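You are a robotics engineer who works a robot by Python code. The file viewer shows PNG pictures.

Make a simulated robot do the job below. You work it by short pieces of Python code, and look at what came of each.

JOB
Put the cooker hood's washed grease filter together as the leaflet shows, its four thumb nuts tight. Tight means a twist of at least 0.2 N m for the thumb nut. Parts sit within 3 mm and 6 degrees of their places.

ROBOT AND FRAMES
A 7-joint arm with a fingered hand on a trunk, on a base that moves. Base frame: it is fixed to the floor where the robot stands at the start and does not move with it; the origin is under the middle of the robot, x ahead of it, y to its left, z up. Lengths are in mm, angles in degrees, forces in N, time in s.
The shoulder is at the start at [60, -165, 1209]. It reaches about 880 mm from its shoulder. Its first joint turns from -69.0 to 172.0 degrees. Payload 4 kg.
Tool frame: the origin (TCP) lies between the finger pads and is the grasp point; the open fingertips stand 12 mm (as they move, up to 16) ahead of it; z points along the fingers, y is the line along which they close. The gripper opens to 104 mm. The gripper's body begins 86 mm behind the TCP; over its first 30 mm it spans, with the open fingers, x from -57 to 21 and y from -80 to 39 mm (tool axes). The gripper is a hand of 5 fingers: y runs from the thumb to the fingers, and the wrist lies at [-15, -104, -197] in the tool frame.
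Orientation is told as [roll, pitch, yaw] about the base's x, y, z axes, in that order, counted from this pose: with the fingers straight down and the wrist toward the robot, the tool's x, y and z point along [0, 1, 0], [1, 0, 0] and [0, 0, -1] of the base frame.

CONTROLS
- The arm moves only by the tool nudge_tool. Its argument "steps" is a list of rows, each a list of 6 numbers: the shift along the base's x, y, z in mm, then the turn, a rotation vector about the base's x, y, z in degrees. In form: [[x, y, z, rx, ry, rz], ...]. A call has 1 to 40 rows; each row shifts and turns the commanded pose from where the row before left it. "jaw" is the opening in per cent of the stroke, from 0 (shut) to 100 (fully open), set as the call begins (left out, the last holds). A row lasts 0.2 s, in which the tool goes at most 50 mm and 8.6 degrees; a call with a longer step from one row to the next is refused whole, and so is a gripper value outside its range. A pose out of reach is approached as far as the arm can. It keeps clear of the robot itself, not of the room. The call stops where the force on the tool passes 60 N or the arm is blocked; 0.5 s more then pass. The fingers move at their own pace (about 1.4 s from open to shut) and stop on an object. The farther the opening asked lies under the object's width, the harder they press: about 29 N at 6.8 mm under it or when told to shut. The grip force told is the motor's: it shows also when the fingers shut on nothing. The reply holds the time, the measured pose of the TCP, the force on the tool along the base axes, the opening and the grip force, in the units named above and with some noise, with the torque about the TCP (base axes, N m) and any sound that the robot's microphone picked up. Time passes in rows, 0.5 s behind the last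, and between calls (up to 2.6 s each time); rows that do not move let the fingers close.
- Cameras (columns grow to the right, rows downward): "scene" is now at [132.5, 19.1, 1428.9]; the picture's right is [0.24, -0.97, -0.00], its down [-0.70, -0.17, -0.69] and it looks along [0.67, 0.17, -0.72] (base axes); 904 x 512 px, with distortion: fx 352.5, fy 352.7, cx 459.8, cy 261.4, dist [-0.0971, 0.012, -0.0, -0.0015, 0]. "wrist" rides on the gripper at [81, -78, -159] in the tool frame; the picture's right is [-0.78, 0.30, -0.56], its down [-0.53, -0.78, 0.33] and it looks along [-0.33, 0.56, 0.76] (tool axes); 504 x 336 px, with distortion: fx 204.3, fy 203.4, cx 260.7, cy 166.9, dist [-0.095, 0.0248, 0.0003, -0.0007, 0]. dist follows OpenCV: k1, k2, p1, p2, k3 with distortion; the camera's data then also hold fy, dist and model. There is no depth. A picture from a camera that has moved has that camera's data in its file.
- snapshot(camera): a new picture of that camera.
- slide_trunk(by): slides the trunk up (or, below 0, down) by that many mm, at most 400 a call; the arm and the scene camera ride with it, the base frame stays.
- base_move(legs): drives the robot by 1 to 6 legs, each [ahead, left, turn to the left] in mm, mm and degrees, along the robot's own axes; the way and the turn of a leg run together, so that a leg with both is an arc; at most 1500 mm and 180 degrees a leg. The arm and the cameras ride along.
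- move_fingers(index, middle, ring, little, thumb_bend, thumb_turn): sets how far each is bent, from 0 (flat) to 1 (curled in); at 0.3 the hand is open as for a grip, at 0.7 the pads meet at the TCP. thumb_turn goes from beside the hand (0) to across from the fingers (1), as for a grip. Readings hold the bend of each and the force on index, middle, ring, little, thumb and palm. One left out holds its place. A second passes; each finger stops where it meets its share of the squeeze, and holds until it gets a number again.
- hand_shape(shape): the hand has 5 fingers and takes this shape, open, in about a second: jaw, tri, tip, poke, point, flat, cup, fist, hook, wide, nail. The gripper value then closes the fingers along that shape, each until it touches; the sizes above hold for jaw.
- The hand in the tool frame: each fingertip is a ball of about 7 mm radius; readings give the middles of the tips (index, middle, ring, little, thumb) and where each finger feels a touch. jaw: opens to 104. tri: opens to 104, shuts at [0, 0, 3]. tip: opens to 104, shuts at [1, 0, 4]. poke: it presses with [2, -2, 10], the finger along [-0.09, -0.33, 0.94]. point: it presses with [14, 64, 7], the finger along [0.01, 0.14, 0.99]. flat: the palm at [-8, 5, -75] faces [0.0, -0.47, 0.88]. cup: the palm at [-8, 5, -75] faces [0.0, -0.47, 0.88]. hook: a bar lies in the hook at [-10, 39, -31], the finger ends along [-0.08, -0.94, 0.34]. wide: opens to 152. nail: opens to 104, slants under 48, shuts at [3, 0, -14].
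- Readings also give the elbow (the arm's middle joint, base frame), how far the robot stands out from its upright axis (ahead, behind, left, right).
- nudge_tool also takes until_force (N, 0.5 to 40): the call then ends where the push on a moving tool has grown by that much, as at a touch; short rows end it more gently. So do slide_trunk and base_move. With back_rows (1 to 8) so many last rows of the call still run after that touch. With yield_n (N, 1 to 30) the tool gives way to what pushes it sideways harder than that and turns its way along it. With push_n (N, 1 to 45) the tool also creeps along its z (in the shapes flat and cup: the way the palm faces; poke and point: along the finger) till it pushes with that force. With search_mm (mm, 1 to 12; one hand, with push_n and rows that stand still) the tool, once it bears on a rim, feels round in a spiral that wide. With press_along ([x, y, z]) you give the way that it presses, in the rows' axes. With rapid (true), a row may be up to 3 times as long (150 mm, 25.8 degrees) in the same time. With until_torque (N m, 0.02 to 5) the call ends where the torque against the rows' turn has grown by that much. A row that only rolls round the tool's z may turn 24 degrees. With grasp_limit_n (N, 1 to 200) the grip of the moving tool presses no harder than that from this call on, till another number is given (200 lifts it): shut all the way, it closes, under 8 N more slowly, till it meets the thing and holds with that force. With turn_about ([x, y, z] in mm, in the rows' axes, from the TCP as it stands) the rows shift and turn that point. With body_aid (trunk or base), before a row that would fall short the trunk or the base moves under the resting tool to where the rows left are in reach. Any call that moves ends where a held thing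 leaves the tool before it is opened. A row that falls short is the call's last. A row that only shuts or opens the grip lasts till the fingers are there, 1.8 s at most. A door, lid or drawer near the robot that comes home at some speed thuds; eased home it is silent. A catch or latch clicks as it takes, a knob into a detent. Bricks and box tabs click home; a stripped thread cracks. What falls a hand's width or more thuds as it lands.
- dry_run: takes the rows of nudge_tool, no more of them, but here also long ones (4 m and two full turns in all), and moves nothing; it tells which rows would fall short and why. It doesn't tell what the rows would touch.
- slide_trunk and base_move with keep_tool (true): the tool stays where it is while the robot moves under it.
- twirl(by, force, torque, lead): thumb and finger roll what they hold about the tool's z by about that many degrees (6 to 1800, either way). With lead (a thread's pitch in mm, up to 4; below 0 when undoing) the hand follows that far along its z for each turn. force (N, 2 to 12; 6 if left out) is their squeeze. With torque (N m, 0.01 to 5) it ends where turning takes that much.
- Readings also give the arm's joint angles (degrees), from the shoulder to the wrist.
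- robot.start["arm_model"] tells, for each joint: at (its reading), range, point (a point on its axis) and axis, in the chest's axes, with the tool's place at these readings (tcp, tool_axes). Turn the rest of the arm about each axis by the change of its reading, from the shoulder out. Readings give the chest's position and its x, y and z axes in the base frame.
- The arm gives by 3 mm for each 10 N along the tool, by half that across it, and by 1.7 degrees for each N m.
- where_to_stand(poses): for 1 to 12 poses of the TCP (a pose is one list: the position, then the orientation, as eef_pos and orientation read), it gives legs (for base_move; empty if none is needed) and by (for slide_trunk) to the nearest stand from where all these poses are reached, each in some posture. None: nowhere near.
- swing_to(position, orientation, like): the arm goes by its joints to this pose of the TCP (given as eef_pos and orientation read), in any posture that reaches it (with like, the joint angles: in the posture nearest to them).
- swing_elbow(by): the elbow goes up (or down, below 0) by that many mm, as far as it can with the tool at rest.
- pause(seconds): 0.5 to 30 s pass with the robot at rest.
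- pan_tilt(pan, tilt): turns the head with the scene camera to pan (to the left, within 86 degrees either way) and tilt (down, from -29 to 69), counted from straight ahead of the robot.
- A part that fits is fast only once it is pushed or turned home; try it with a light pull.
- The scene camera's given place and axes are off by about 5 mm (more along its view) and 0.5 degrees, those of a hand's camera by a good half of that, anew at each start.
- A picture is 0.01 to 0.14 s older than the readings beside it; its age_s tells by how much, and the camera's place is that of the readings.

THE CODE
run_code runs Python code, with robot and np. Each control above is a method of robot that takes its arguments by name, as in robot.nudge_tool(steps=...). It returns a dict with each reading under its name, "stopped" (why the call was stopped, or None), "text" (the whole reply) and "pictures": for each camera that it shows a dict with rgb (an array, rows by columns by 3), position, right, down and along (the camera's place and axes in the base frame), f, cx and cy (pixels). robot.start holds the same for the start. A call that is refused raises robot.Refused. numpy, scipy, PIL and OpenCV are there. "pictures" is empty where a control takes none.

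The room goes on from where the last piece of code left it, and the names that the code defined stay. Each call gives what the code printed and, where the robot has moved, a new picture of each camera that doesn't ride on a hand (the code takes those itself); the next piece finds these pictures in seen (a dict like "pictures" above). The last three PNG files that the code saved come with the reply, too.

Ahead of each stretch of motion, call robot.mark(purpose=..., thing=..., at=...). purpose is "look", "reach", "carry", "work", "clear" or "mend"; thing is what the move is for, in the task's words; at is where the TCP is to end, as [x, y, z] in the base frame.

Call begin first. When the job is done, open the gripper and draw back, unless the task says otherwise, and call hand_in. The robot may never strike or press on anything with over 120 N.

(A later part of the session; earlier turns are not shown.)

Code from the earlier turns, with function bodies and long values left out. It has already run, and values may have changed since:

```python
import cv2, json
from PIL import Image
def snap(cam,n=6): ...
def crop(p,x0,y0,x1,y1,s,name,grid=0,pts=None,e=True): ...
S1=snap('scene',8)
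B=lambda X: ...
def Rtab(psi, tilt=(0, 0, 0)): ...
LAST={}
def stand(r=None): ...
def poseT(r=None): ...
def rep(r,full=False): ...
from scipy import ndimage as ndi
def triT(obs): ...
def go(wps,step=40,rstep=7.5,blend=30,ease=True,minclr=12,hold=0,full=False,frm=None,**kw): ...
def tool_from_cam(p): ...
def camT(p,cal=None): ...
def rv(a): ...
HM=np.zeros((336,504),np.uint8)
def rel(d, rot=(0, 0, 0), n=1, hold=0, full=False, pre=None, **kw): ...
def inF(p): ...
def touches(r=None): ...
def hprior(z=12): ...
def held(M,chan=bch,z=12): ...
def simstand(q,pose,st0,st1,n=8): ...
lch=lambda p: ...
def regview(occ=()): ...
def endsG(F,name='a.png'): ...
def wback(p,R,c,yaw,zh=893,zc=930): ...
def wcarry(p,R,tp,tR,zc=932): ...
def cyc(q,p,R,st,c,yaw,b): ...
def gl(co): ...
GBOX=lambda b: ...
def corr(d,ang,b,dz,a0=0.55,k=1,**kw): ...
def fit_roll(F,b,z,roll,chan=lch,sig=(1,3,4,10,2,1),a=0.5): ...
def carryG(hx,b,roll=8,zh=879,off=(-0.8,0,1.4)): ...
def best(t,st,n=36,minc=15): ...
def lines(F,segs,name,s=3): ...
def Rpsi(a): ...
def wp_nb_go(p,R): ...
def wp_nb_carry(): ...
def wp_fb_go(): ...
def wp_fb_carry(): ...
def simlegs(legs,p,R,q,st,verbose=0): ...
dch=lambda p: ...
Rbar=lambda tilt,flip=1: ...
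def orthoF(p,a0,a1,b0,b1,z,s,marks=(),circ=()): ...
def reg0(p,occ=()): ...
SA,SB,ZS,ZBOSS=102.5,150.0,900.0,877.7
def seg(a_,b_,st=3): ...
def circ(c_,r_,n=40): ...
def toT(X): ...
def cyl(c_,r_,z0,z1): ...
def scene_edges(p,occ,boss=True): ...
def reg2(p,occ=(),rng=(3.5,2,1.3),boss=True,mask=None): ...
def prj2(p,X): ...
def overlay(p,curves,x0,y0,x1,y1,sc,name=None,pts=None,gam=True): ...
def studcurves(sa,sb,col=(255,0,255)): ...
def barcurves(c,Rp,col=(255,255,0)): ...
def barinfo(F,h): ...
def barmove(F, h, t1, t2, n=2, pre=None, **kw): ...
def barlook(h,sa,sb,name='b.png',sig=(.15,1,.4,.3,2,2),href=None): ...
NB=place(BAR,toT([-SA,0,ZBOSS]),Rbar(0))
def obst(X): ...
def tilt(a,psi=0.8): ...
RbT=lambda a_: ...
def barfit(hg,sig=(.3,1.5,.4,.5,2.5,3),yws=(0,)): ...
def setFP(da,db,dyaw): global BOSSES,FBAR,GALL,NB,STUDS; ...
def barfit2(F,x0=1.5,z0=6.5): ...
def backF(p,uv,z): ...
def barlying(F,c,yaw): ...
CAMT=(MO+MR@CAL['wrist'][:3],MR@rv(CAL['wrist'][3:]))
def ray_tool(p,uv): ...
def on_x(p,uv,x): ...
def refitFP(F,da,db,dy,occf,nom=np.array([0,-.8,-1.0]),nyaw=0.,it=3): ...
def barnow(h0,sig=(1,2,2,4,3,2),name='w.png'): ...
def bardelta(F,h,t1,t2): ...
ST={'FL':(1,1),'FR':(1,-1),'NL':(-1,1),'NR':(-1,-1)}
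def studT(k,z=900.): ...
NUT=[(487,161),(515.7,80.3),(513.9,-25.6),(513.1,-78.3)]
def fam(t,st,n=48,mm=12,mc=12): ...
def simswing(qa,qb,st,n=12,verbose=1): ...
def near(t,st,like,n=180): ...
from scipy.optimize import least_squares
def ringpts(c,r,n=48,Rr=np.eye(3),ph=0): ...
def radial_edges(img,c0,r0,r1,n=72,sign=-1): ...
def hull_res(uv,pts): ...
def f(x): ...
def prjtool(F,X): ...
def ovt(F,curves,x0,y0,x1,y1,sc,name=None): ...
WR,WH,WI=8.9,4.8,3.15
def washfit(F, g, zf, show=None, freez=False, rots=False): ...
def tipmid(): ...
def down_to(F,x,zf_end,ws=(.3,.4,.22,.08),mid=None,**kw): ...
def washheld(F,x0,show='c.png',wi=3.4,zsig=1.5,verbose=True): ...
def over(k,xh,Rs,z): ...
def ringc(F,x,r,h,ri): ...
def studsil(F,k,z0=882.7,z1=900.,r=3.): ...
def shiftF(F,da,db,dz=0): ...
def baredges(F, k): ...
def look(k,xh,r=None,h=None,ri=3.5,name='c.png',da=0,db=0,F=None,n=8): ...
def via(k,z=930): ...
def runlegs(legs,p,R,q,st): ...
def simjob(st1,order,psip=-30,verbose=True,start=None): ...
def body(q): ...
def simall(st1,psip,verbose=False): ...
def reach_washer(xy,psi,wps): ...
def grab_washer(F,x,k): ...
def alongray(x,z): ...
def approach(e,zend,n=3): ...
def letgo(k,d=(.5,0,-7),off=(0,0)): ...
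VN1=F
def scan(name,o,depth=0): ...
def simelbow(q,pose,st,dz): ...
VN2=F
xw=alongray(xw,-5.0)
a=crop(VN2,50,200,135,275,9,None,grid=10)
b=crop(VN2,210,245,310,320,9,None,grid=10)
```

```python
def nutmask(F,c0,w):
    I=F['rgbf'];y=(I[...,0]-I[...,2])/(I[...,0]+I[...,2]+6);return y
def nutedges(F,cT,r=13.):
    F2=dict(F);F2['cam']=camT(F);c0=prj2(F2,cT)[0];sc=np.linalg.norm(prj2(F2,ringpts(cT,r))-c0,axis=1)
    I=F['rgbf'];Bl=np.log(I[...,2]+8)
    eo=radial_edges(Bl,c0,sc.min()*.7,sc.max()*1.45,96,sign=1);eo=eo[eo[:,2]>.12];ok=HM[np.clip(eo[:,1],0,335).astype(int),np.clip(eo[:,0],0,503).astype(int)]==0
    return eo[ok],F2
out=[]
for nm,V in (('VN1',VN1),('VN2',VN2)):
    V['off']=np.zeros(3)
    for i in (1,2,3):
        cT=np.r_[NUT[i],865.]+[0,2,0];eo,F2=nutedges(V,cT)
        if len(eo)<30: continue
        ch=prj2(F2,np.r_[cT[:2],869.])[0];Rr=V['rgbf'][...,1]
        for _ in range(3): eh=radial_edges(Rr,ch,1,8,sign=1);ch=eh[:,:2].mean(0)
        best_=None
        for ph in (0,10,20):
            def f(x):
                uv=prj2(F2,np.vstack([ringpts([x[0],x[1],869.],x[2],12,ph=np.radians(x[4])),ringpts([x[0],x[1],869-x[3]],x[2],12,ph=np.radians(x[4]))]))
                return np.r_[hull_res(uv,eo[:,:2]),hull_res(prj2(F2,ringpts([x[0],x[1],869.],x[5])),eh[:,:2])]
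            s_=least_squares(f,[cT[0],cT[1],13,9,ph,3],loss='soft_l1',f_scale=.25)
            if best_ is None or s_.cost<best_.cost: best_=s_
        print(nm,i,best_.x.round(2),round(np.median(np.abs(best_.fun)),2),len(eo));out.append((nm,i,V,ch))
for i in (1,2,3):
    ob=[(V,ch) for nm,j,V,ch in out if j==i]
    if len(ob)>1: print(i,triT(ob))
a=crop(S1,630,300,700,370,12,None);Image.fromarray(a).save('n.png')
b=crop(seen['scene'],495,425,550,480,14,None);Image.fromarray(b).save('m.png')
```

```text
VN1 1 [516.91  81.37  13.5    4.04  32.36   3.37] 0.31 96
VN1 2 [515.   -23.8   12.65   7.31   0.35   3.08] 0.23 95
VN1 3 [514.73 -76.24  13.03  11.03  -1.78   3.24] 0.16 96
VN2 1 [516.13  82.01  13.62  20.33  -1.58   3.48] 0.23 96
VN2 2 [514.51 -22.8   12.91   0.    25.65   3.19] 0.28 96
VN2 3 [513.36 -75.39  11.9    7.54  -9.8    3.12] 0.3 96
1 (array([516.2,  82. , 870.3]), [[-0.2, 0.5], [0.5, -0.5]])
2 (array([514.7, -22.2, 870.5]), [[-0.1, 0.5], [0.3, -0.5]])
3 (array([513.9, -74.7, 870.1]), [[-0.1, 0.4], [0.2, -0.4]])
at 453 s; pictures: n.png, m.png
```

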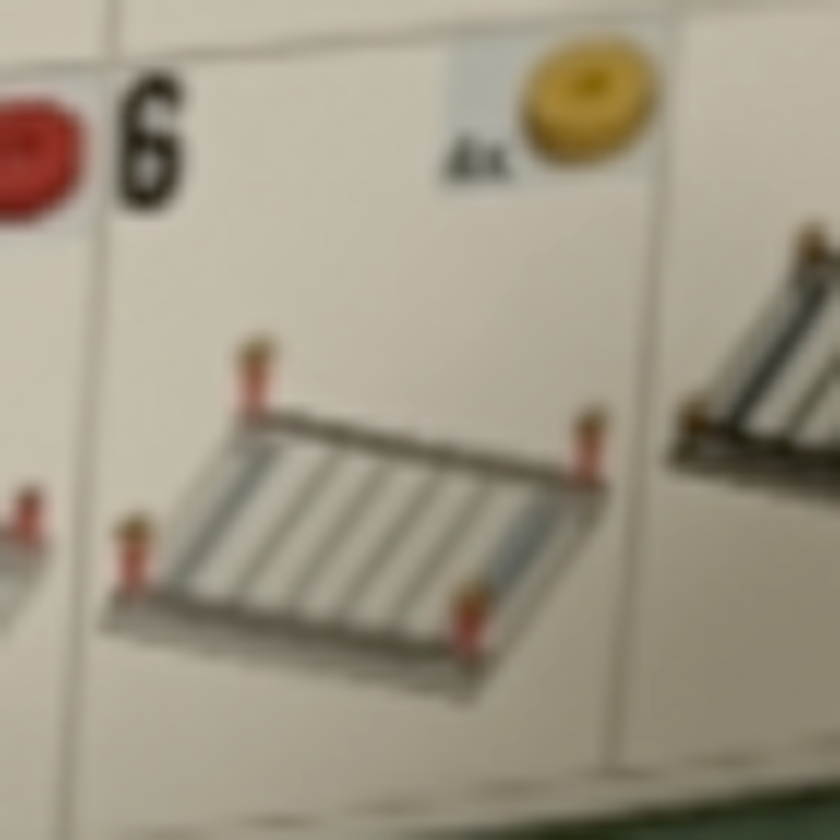

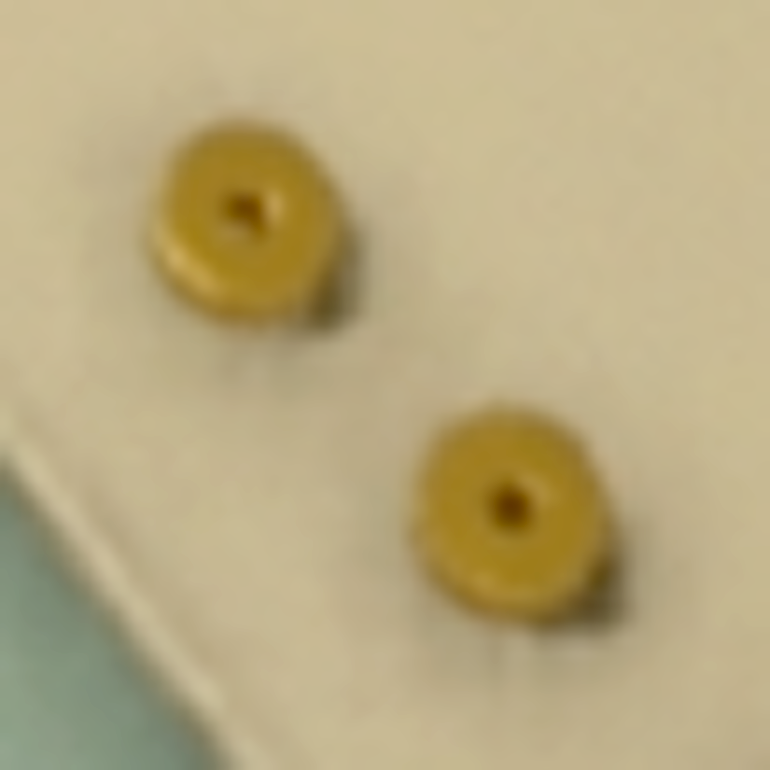

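```python
NUT=[(487,163),(515.8,81.5),(512,-24),(513.6,-75.2)];NR_,NH,NT=13.2,14.,8.
p,R=poseT();q=np.array(LAST['joint angles']);st=stand()
Np=np.r_[NUT[3],871.]
backNR=[(np.array([735,-540,932.]),Rtab(-140)),(np.array([765,-300,935.]),Rtab(-115)),(np.array([745,-150,935.]),Rtab(-85))]
for psi in (-10,-25):
    print(runlegs([backNR+[(Np+[20,-6,60],Rtab(psi))],[(Np,Rtab(psi))],[(Np+[4,0,55],Rtab(psi)),(np.array([720,-130,945.]),Rtab(-80)),(np.array([712,-250,945.]),Rtab(-100)),(studT('NL',935),Rtab(-105))],[(studT('NL',913),Rtab(-105))],[(studT('NL',912),Rtab(-185))],[(studT('NL',901),Rtab(-185))]],p,R,q,st)[3])
```

```text
[([72, 39, -112, 120, -137, 103, -26], [35.0, 40.0, 76.0, 12.0], True, 6, 76), ([66, 33, -114, 112, -141, 100, -23], [48.0, 233.0, 139.0, 13.0], True, 5, 100), ([61, 75, -93, 104, -99, 98, 10], [27.0, 106.0, 91.0, 9.0], True, 6, 98), ([59, 73, -95, 101, -100, 95, 10], [24.0, 132.0, 99.0, 20.0], True, 3, 95), ([53, 82, -89, 87, -59, 74, 50], [25.0, 105.0, 89.0, 20.0], True, 4, 74), ([52, 81, -90, 86, -59, 73, 49], [44.0, 106.0, 92.0, 42.0], True, 1, 73)]
[([70, 37, -108, 115, -128, 107, -16], [35.0, 40.0, 76.0, 8.0], True, 6, 76), ([64, 31, -110, 107, -132, 103, -13], [45.0, 239.0, 149.0, 9.0], True, 4, 103), ([62, 75, -94, 104, -99, 98, 10], [27.0, 106.0, 91.0, 7.0], True, 6, 98), ([60, 73, -95, 101, -100, 95, 10], [24.0, 132.0, 98.0, 20.0], True, 3, 95), ([53, 82, -90, 87, -59, 74, 50], [25.0, 105.0, 88.0, 20.0], True, 4, 74), ([52, 81, -90, 86, -59, 73, 49], [44.0, 106.0, 92.0, 42.0], True, 1, 73)]
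at 453 s; pictures: none, as the robot has not moved
```

```python
Rw=Rtab(-10);Np=np.r_[NUT[3],870.8]-Rw@np.array([1,0,0])
robot.mark(purpose='reach',thing='thumb nut',at=B(Np).tolist())
go(backNR+[(Np+[12,-4,58],Rw)],blend=35)
rep(robot.hand_shape(shape='tip'),True)
go([(Np+[0,0,24],Rw)],step=12,jaw=38,grasp_limit_n=8,full=True)
F=snap('wrist',8);F['off']=np.zeros(3)
Image.fromarray(F['rgb']).resize((1512,1008),Image.BICUBIC).save('w.png')
Image.fromarray(crop(F,205,165,295,255,10,None,grid=10)).save('c.png')
```

```text
t457.9 P[525.7, -77.9, 930.6] psi-10.2 z[-0.002, -0.001, -1.0] F[0.1, -0.0, -0.9] M[0.01, -0.04, 0.01] gap21.6 gf0.1 ff[0.0, 0.1, 0.1, 0.0, 0.1, 0.1]
   q[72, 38, -113, 120, -136, 103, -24] E[648, -257, 1251] st[170.4, -308.9, 53.7, 1345.1] clr[85.0, 232.0, 126.0]
   joints allow a turn about the tool's z of: [240.0, -50.0]
t458.8 P[525.9, -77.6, 930.7] psi-10.3 z[-0.002, -0.001, -1.0] F[-0.2, 0.0, 0.2] M[-0.0, -0.02, 0.0] gap91.9 gf0.1 ff[0.1, 0.0, 0.0, 0.0, 0.0, 0.0]
   q[72, 38, -113, 120, -136, 103, -24] E[648, -257, 1251] st[170.4, -308.8, 53.7, 1345.1] clr[85.0, 232.0, 126.0]
   tips[[0.1, 57.6, 2.1], [-9.5, -4.3, -46.7], [-24.8, -7.7, -55.2], [-37.3, -7.5, -62.1], [1.4, -57.1, 2.5]] bend[0.32, 0.93, 0.95, 0.96, 0.33, 0.97]
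t460.4 P[513.9, -76.1, 895.1] psi-9.9 z[-0.004, -0.003, -1.0] F[-0.2, 0.1, -0.7] M[-0.01, 0.04, 0.01] gap40.0 gf0.0 ff[0.0, 0.0, 0.1, 0.0, 0.0, 0.0]
   q[68, 34, -115, 116, -139, 101, -22] E[635, -248, 1227] st[170.3, -308.8, 53.7, 1345.1] clr[69.0, 243.0, 150.0]
   joints allow a turn about the tool's z of: [240.0, -40.0]
   tips[[-0.2, 25.8, 4.1], [-9.5, -4.3, -46.7], [-24.8, -7.7, -55.2], [-36.0, -7.7, -61.7], [-0.1, -27.5, 3.2]] bend[0.55, 0.93, 0.95, 0.96, 0.54, 1.0]
at 460 s; pictures: scene, w.png, c.png
```

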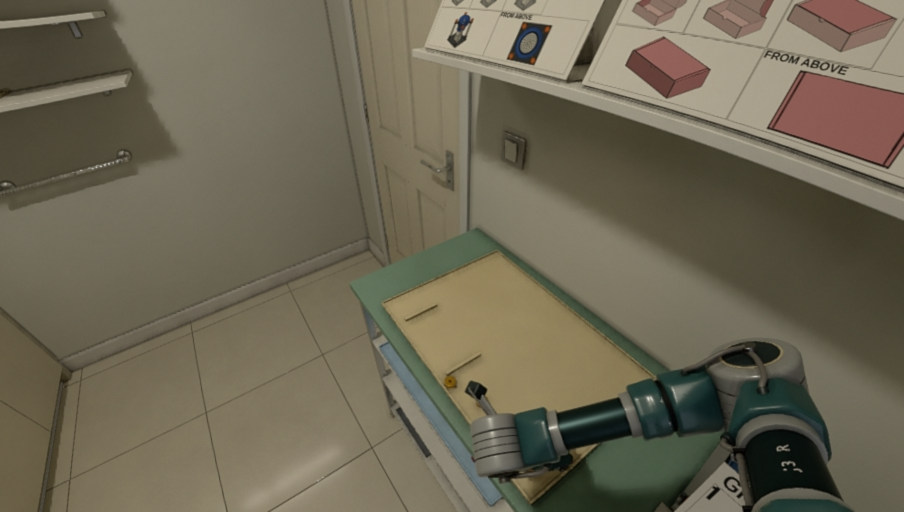

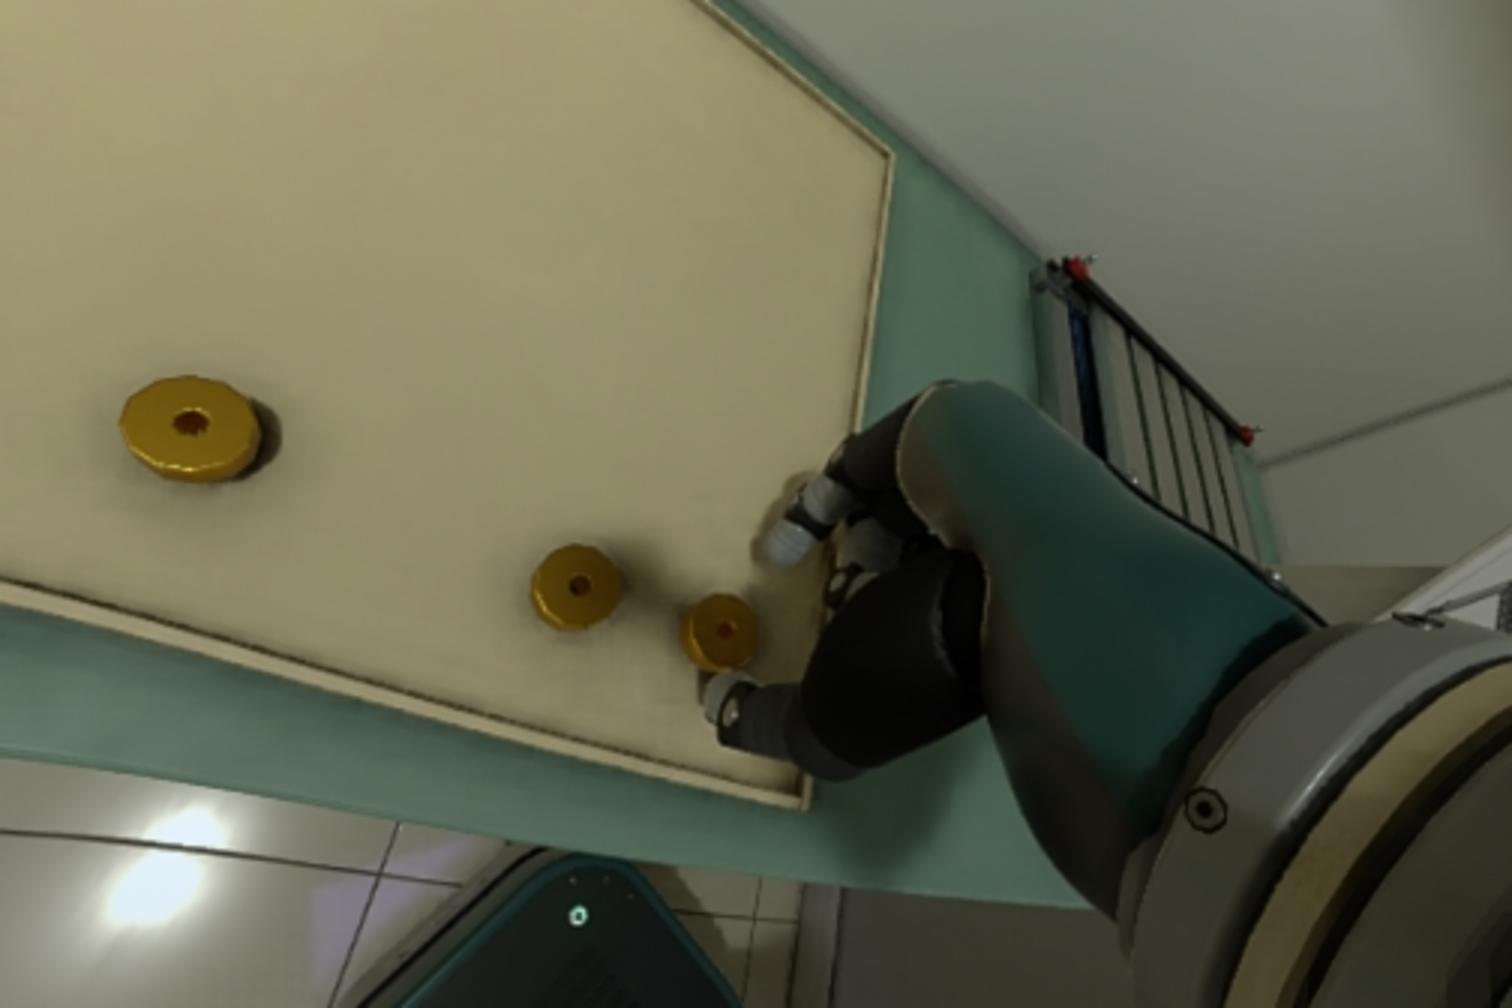

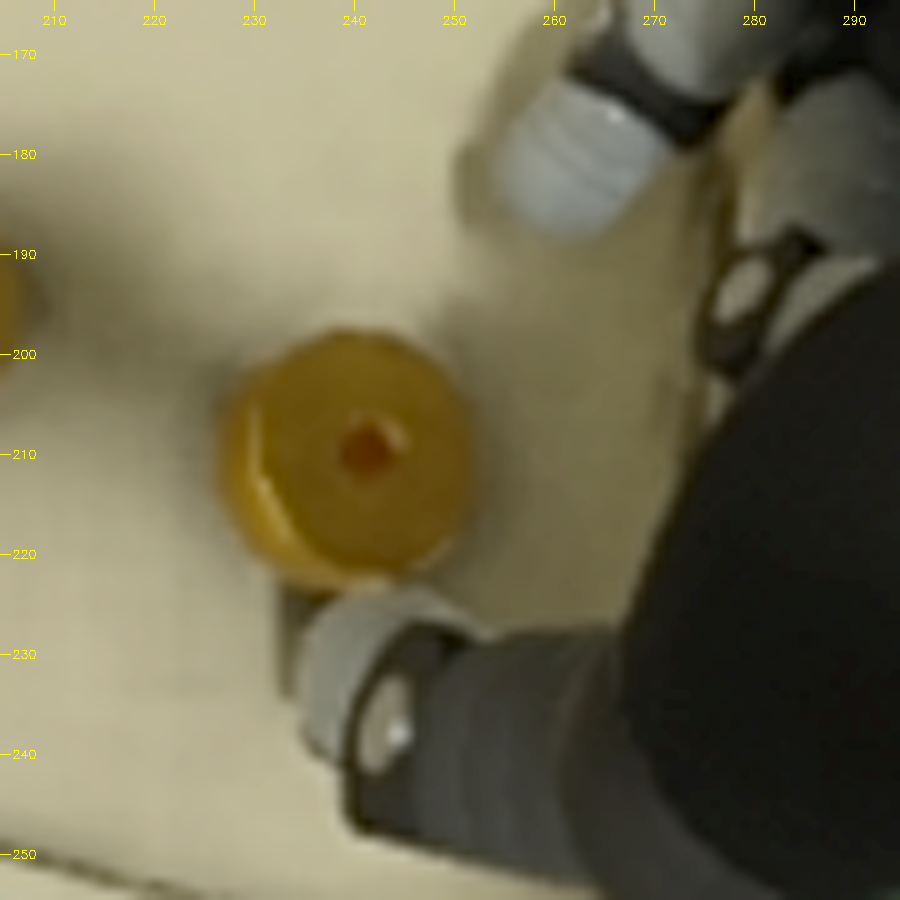

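```python
def fingocc(F,P,mar=1.2):
    ft=np.array(LAST['fingertips']);o=np.zeros(len(P),bool)
    for tip,r,dirn in ((ft[0],7,np.array([0,.25,-.97])),(ft[4],8,np.array([0,-.1,-1.]))):
        for k in (0,4,8,12,16,20):
            X=tip+dirn*k;uv=prjtool(F,X)[0];o|=np.linalg.norm(P-uv,axis=1)<r*204/np.linalg.norm(X-CAMT[0])+mar
    return o
def gold(F):
    I=F['rgbf'];return (I[...,0]-I[...,2])/(I[...,0]+I[...,2]+10)
def nutcur(x,col=(0,255,255)):
    Rr=rv([x[3],x[4],0]);top=np.array(x[:3]);ph=np.radians(x[5]);cl=lambda P:np.vstack([P,P[:1]])
    return [(cl(ringpts(top,NR_,12,Rr,ph)),col),(cl(ringpts(top+Rr[:,2]*NT,NR_,12,Rr,ph)),col),(ringpts(top,3.1,48,Rr),col),(ringpts(top+Rr[:,2]*NH,3.,48,Rr),(255,128,0))]
def nutfit(F,g,show='c.png',free=False,rots=0.,zs=0.,chan=2,verbose=True):
    # g: guess of the top face's centre in the tool frame
    g=np.array(g,float);I=F['rgbf'];c0=prjtool(F,g+[0,0,NT/2])[0];rr=np.linalg.norm(prjtool(F,ringpts(g+[0,0,NT/2],NR_))-c0,axis=1)
    img=np.log(I[...,2]+8) if chan==2 else -gold(F)
    for it in range(2):
        eo=radial_edges(img,c0,rr.min()*.8,rr.max()*1.3,120,sign=1);eo=eo[~fingocc(F,eo[:,:2])];eo=eo[eo[:,2]>.35*np.median(eo[:,2])]
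        ch=prjtool(F,g)[0];Gc=ndi.gaussian_filter(I[...,1],1.2);w=3;y0,x0=int(round(ch[1])),int(round(ch[0]));j=np.unravel_index(Gc[y0-w:y0+w+1,x0-w:x0+w+1].argmin(),(2*w+1,2*w+1));ch=np.array([x0-w+j[1],y0-w+j[0]],float)
        for _ in range(2): eh=radial_edges(np.log(I[...,1]+8),ch,.8,rr.max()*.4,40,sign=1);ch=eh[:,:2].mean(0)
        def f(x):
            Rr=rv([x[3],x[4],0]);top=x[:3];ph=np.radians(x[5])
            uv=prjtool(F,np.vstack([ringpts(top,x[6],12,Rr,ph),ringpts(top+Rr[:,2]*x[7],x[6],12,Rr,ph)]))
            return np.r_[hull_res(uv,eo[:,:2]),hull_res(prjtool(F,ringpts(top,x[8],48,Rr)),eh[:,:2]),(x[2]-g[2])*(.3/zs if zs else 100),x[3:5]*(.3/rots if rots else 100),(x[6]-NR_)*(.01 if free else 3),(x[7]-NT)*(.01 if free else 30),(x[8]-3.)*.5]
        s_=min((least_squares(f,np.r_[g,0,0,ph,NR_,NT,3.],loss='soft_l1',f_scale=.25) for ph in (0,10,20)),key=lambda s:s.cost);x=s_.x
        g[:2]=x[:2];c0=prjtool(F,x[:3]+[0,0,NT/2])[0]
    x[5]%=30
    if verbose: print('nut top in tool',x.round(2),'res',np.median(np.abs(s_.fun[:-6])).round(2),len(eo))
    if show:
        w=int(rr.max()*1.6);bx=(max(0,int(c0[0])-w),int(c0[1])-w,int(c0[0])+w,int(c0[1])+w);sc=int(750/(2*w))
        a=ovt(F,nutcur(x),*bx,sc);b=ovt(F,[],*bx,sc)
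        for u_,v_ in np.vstack([eo[:,:2],eh[:,:2]]): cv2.circle(b,(int((u_-bx[0]+.5)*sc),int((v_-bx[1]+.5)*sc)),2,(0,255,0),-1)
        Image.fromarray(np.hstack([a,b])).save(show)
    return x
t,R=tool_from_cam(F)
for i,nm in ((1,'a.png'),(2,'b.png'),(3,'c.png')):
    x=nutfit(F,R.T@(np.r_[NUT[i],870.3]-t),nm,free=True);print('   table',(t+R@x[:3]).round(1))
```

```text
nut top in tool [154.29 -25.93  23.61  -0.    -0.    11.04  13.15   9.49   3.13] res 0.69 120
   table [514.5  79.2 870.3]
nut top in tool [ 50.9  -12.73  23.94   0.    -0.    22.55  12.57  -0.66   3.08] res 0.2 114
   table [509.9 -25.  870.3]
nut top in tool [ 1.13 -1.76 24.09 -0.   -0.   20.97 12.47  8.92  2.59] res 0.23 118
   table [512.3 -75.9 870.3]
at 460 s; pictures: a.png, b.png, c.png
```

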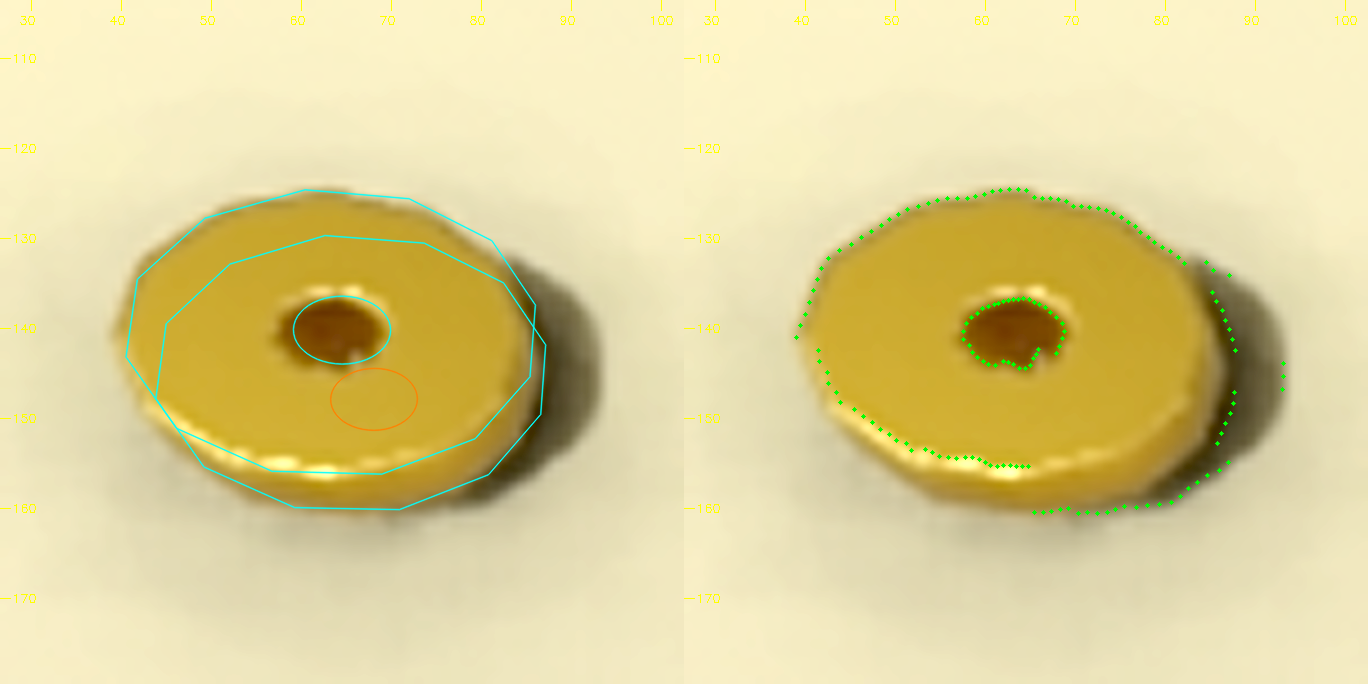

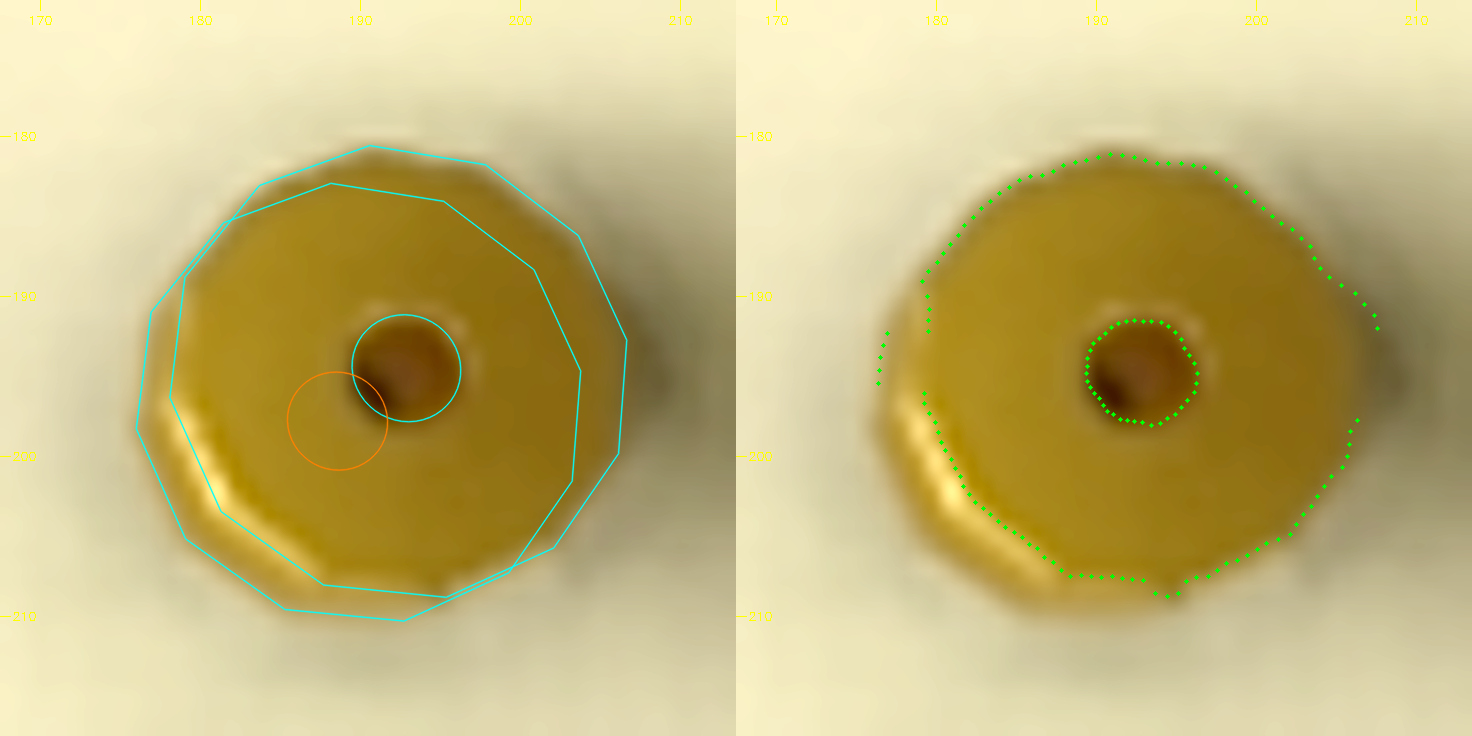

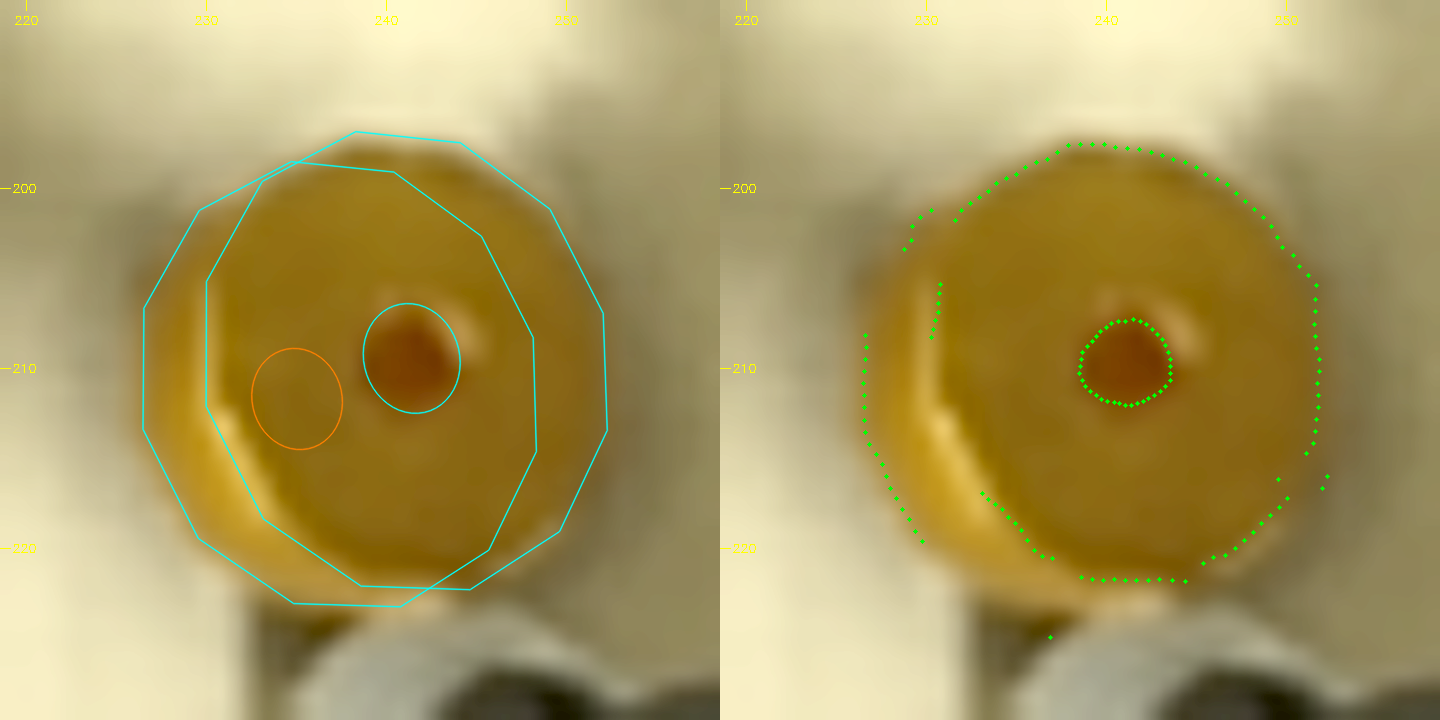

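```python
NR_,NT=13.0,8.5
def down_nut(F,x,ztop=.3,mid=(.3,-.6)):
    t,R=tool_from_cam(F);d=R@np.array([x[0]-mid[0],x[1]-mid[1],x[2]-ztop]);da=(x[5]-15);rot=R@np.array([0,0,da])
    ws=(.28,.38,.24,.1);lw=(.65,.35,0,0)
    return rep(robot.nudge_tool(steps=[B([d[0]*l,d[1]*l,d[2]*w]).tolist()+B(rot*l).tolist() for w,l in zip(ws,lw)]),True)
down_nut(F,x)
F=snap('wrist',8);t,R=tool_from_cam(F);zt=(R.T@(np.r_[t[:2],870.3]-t))[2];x=nutfit(F,[.3,-.6,zt],chan=0);print(tipmid())
```

```text
t462.1 P[512.3, -76.6, 871.4] psi-15.9 z[-0.001, 0.004, -1.0] F[-0.4, 0.3, -0.5] M[0.0, 0.03, 0.0] gap39.0 gf0.0 ff[0.0, 0.0, 0.0, 0.0, 0.0, 0.0]
   q[65, 33, -114, 110, -138, 100, -18] E[628, -246, 1213] st[170.3, -308.7, 53.7, 1345.1] clr[53.0, 252.0, 169.0]
   joints allow a turn about the tool's z of: [240.0, -50.0]
   tips[[-0.5, 26.7, 4.2], [-9.5, -4.3, -46.7], [-24.8, -7.7, -55.2], [-36.0, -7.7, -61.7], [-0.1, -27.5, 3.2]] bend[0.54, 0.93, 0.95, 0.96, 0.55, 1.0]
nut top in tool [ 1.26 -1.88 -1.13 -0.   -0.   21.96 12.58  8.5   2.31] res 0.22 115
[-0.3 -0.4  3.7]
at 462 s; pictures: scene, c.png
```

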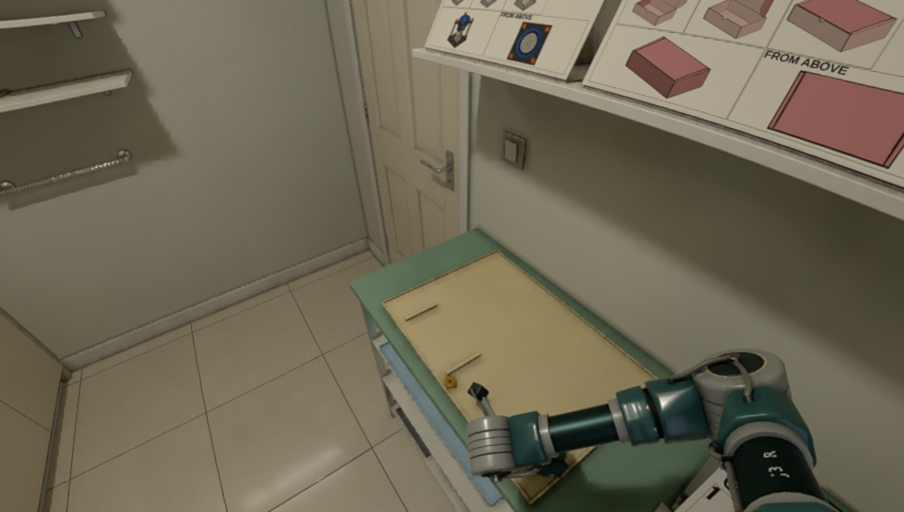

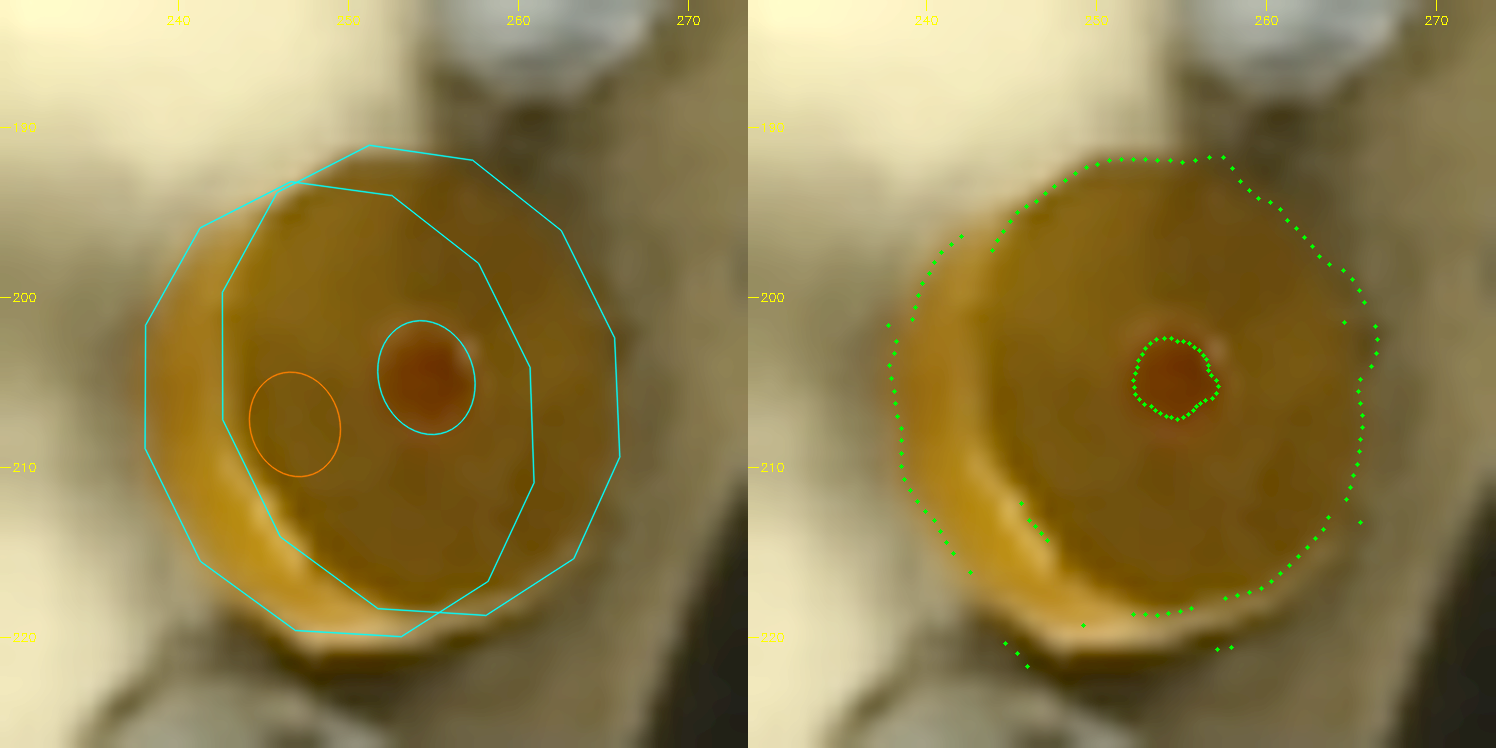

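```python
r=rep(robot.nudge_tool(steps=[[0]*6]*2,jaw=0,grasp_limit_n=8),True);print(touches())
robot.mark(purpose='carry',thing='thumb nut',at=B(studT('NL',914)).tolist())
r=rep(robot.nudge_tool(steps=[[0,0,z,0,0,0] for z in (2,5,8,8)]),True);print(touches())
F=snap('wrist',8);x=nutfit(F,[.3,-1,0.],rots=10,zs=.5)
```

```text
t463.8 P[512.3, -76.8, 871.2] psi-15.9 z[-0.001, 0.004, -1.0] F[-0.7, 0.4, -0.9] M[0.02, 0.05, -0.01] gap21.4 gf7.7 ff[7.3, 0.1, 0.1, 0.0, 7.2, 0.1]
   q[65, 33, -114, 110, -138, 100, -18] E[628, -246, 1213] st[170.3, -308.7, 53.7, 1345.1] clr[52.0, 252.0, 170.0]
   mean force: [-0.12, -0.05, -0.05] / touch: [[1.7, 11.7, 4.2], -, -, -, [-1.1, -13.5, 3.5]] / joints allow a turn about the tool's z of: [240.0, -50.0]
   tips[[-0.4, 16.2, 4.0], [-8.1, -2.7, -53.6], [-25.1, -7.2, -61.1], [-36.1, -6.7, -67.0], [0.3, -18.0, 3.4]] bend[0.62, 0.97, 0.99, 1.0, 0.62, 1.0]
[[1.7, 11.7, 4.2], None, None, None, [-1.1, -13.5, 3.5]]
t465.0 P[512.7, -78.0, 894.3] psi-15.9 z[0.001, 0.003, -1.0] F[0.1, -0.1, -0.5] M[0.03, -0.03, 0.02] gap21.0 gf7.6 ff[7.3, 0.1, 0.0, 0.1, 7.3, 0.1]
   q[67, 34, -113, 114, -136, 103, -18] E[632, -247, 1226] st[170.3, -308.7, 53.7, 1345.1] clr[62.0, 246.0, 158.0]
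   touch: [[1.0, 11.8, 4.2], -, -, -, [-0.9, -13.5, 2.5]] / joints allow a turn about the tool's z of: [270.0, -50.0]
   tips[[-0.4, 16.2, 4.0], [-8.6, -2.7, -57.9], [-25.6, -4.6, -65.9], [-36.8, -4.8, -70.5], [0.3, -18.0, 3.4]] bend[0.62, 1.0, 1.0, 1.0, 0.62, 1.0]
[[1.0, 11.8, 4.2], None, None, None, [-0.9, -13.5, 2.5]]
nut top in tool [  0.27  -1.32   0.12 -35.43 -12.45  10.75  11.09   8.5    2.12] res 0.2 63
at 465 s; pictures: scene, c.png
```

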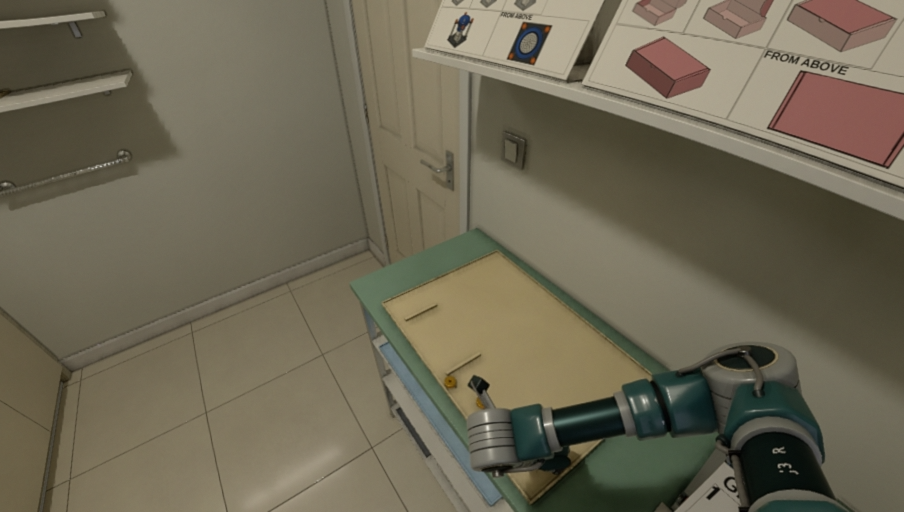

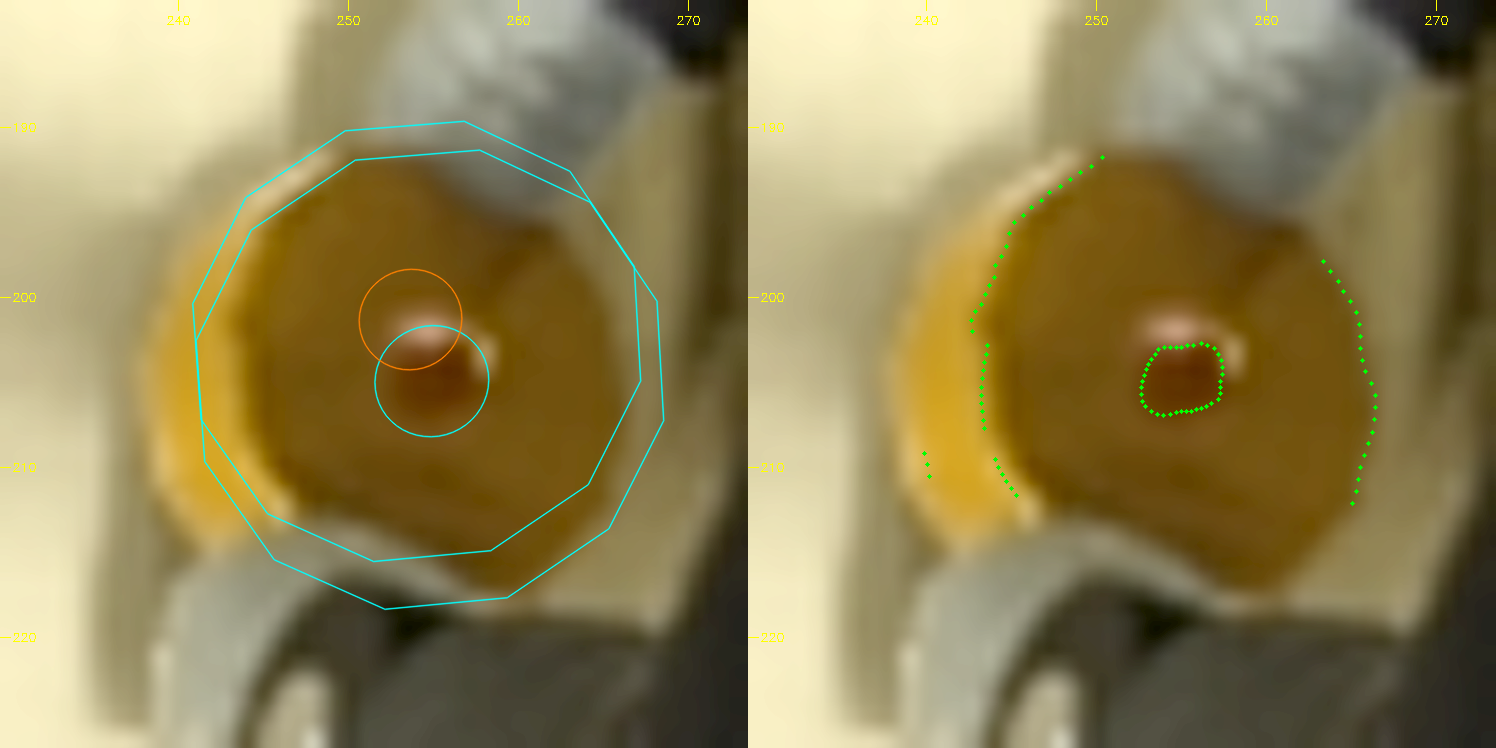

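```python
xn=np.array([-.35,-.6,1.5,0,0,20.]);FN=F
def under(xn): return np.r_[xn[:3]+rv([xn[3],xn[4],0])[:,2]*NH,xn[3:5]]
def lookn(k,xn,name='c.png',F=None,da=0,db=0,n=8):
    F=snap('wrist',n) if F is None else F
    F['off']=np.zeros(3);F.pop('cam',None);F.pop('tool',None);reg2(F,NB+FBAR)
    if da or db: shiftF(F,da,db)
    t,R=F['tool'];cw=inF(t+R@under(xn)[:3]);sa,sb=ST[k];e=cw-[sa*SA,sb*SB,900];print('bar edges',np.round(baredges(F,k),2).tolist(),' underside - stud',e.round(2))
    cur=studsil(F,k,887.6)+[(ringpts(studT(k,z),WR),(0,255,0)) for z in (887.6,)]+[(t+X@R.T,col) for X,col in nutcur(xn)]
    a=overlay(F,cur,210,178,280,238,12);b=overlay(F,[],210,178,280,238,12);Image.fromarray(np.hstack([a,b])).save(name)
    return F,e
Rs=Rtab(-105);p,R=poseT();tgt=over('NL',under(xn),Rs,924)
go([(p+[8,-3,36],R),(np.array([720,-130,945.]),Rtab(-80)),(np.array([705,-255,945.]),Rtab(-102)),(tgt,Rs)],blend=30)
print(touches())
F,e=lookn('NL',xn)
```

```text
t468.7 P[680.3, -308.2, 940.6] psi-105.0 z[-0.002, -0.001, -1.0] F[-0.6, -0.2, -0.6] M[-0.01, -0.02, 0.01] gap21.0 gf7.7 ff[7.2, 0.0, 0.0, 0.0, 7.3, 0.0]
   q[66, 76, -99, 104, -98, 98, 10] E[649, -476, 1303] st[171.8, -310.6, 53.7, 1342.6] clr[23.0, 131.0, 82.0]
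   touch: [[1.8, 12.8, 3.7], -, -, -, [-1.0, -13.0, 3.1]] / joints allow a turn about the tool's z of: [340.0, -100.0]
[[1.8, 12.8, 3.7], None, None, None, [-1.0, -13.0, 3.1]]
reg2 [ 0.99 -0.09 -1.66 -0.05 -0.02 -0.38] 431 0.3 tool in frame [-99.18 150.6  938.51]
bar edges [[-0.5, 0.21, 43.0], [0.9, 0.37, 46.0]]  underside - stud [ 3.08  1.21 23.01]
at 469 s; pictures: scene, c.png
```

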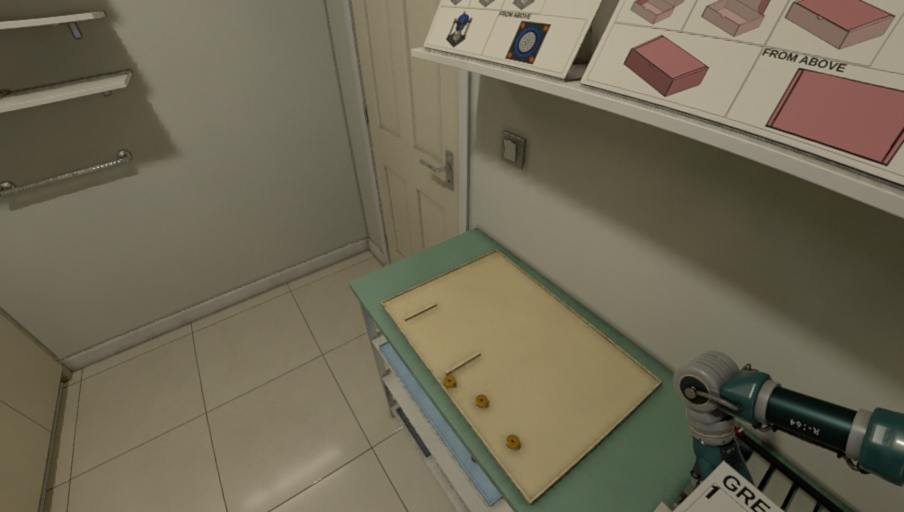

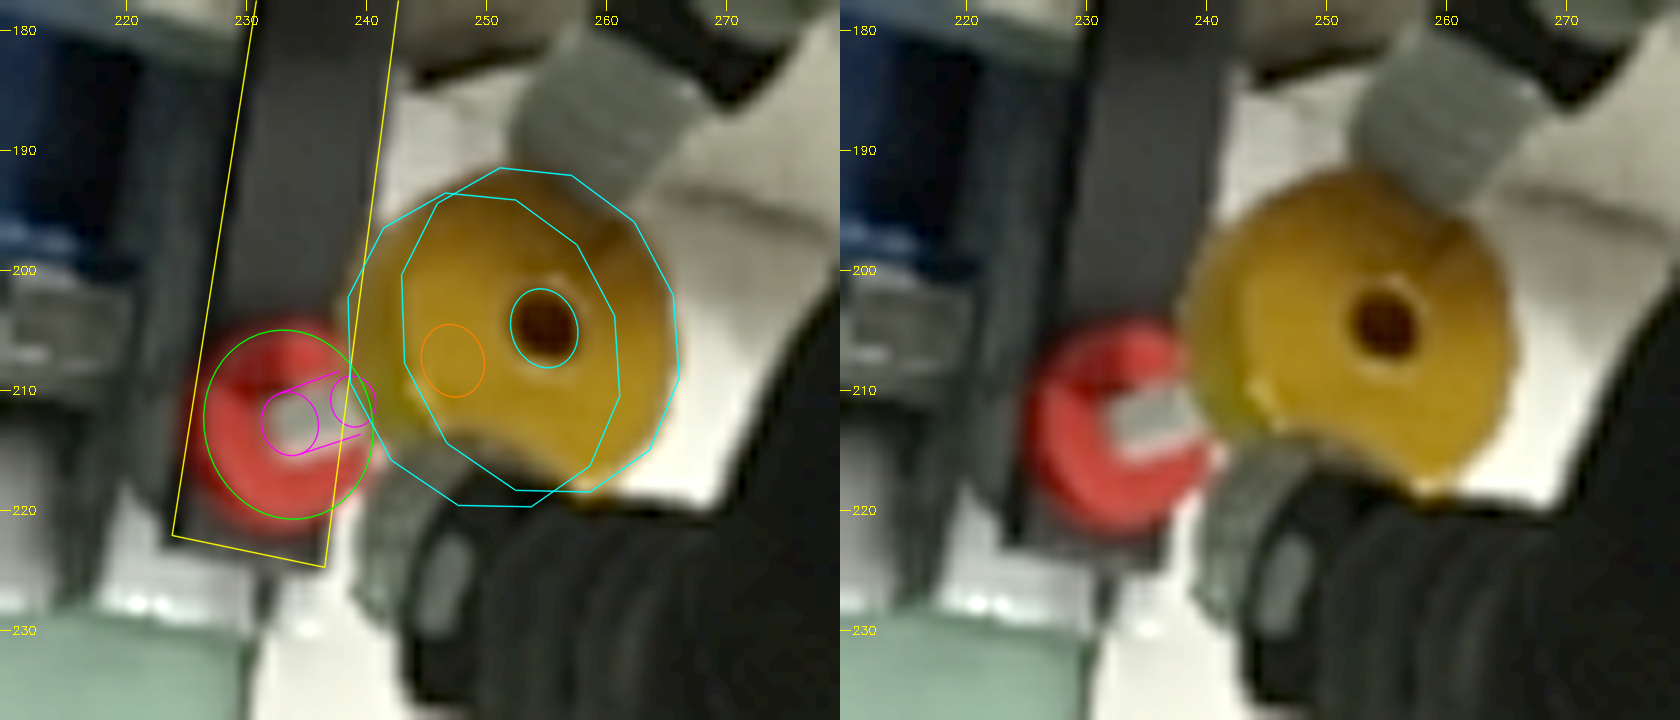

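```python
approach(e+[.2,-.2,0],4)
F,e=lookn('NL',xn)
```

```text
t469.7 P[676.7, -308.1, 920.5] psi-104.8 z[-0.004, -0.001, -1.0] F[0.6, 0.1, -0.4] M[-0.02, -0.01, 0.0] gap21.0 gf7.9 ff[7.4, 0.0, 0.0, 0.1, 7.3, 0.0]
   q[64, 74, -99, 103, -99, 95, 10] E[652, -468, 1290] st[171.7, -310.7, 53.7, 1342.6] clr[26.0, 135.0, 88.0]
   touch: [[0.8, 12.6, 3.3], -, -, -, [-1.2, -14.0, 3.2]] / joints allow a turn about the tool's z of: [330.0, -100.0]
reg2 [ 1.74  0.51 -0.   -0.05 -0.03 -0.23] 401 0.29 tool in frame [-103.43  150.06  917.78]
bar edges [[0.1, 0.25, 26.0], [1.4, 0.4, 46.0]]  underside - stud [-1.17  0.69  2.28]
at 470 s; pictures: scene, c.png
```

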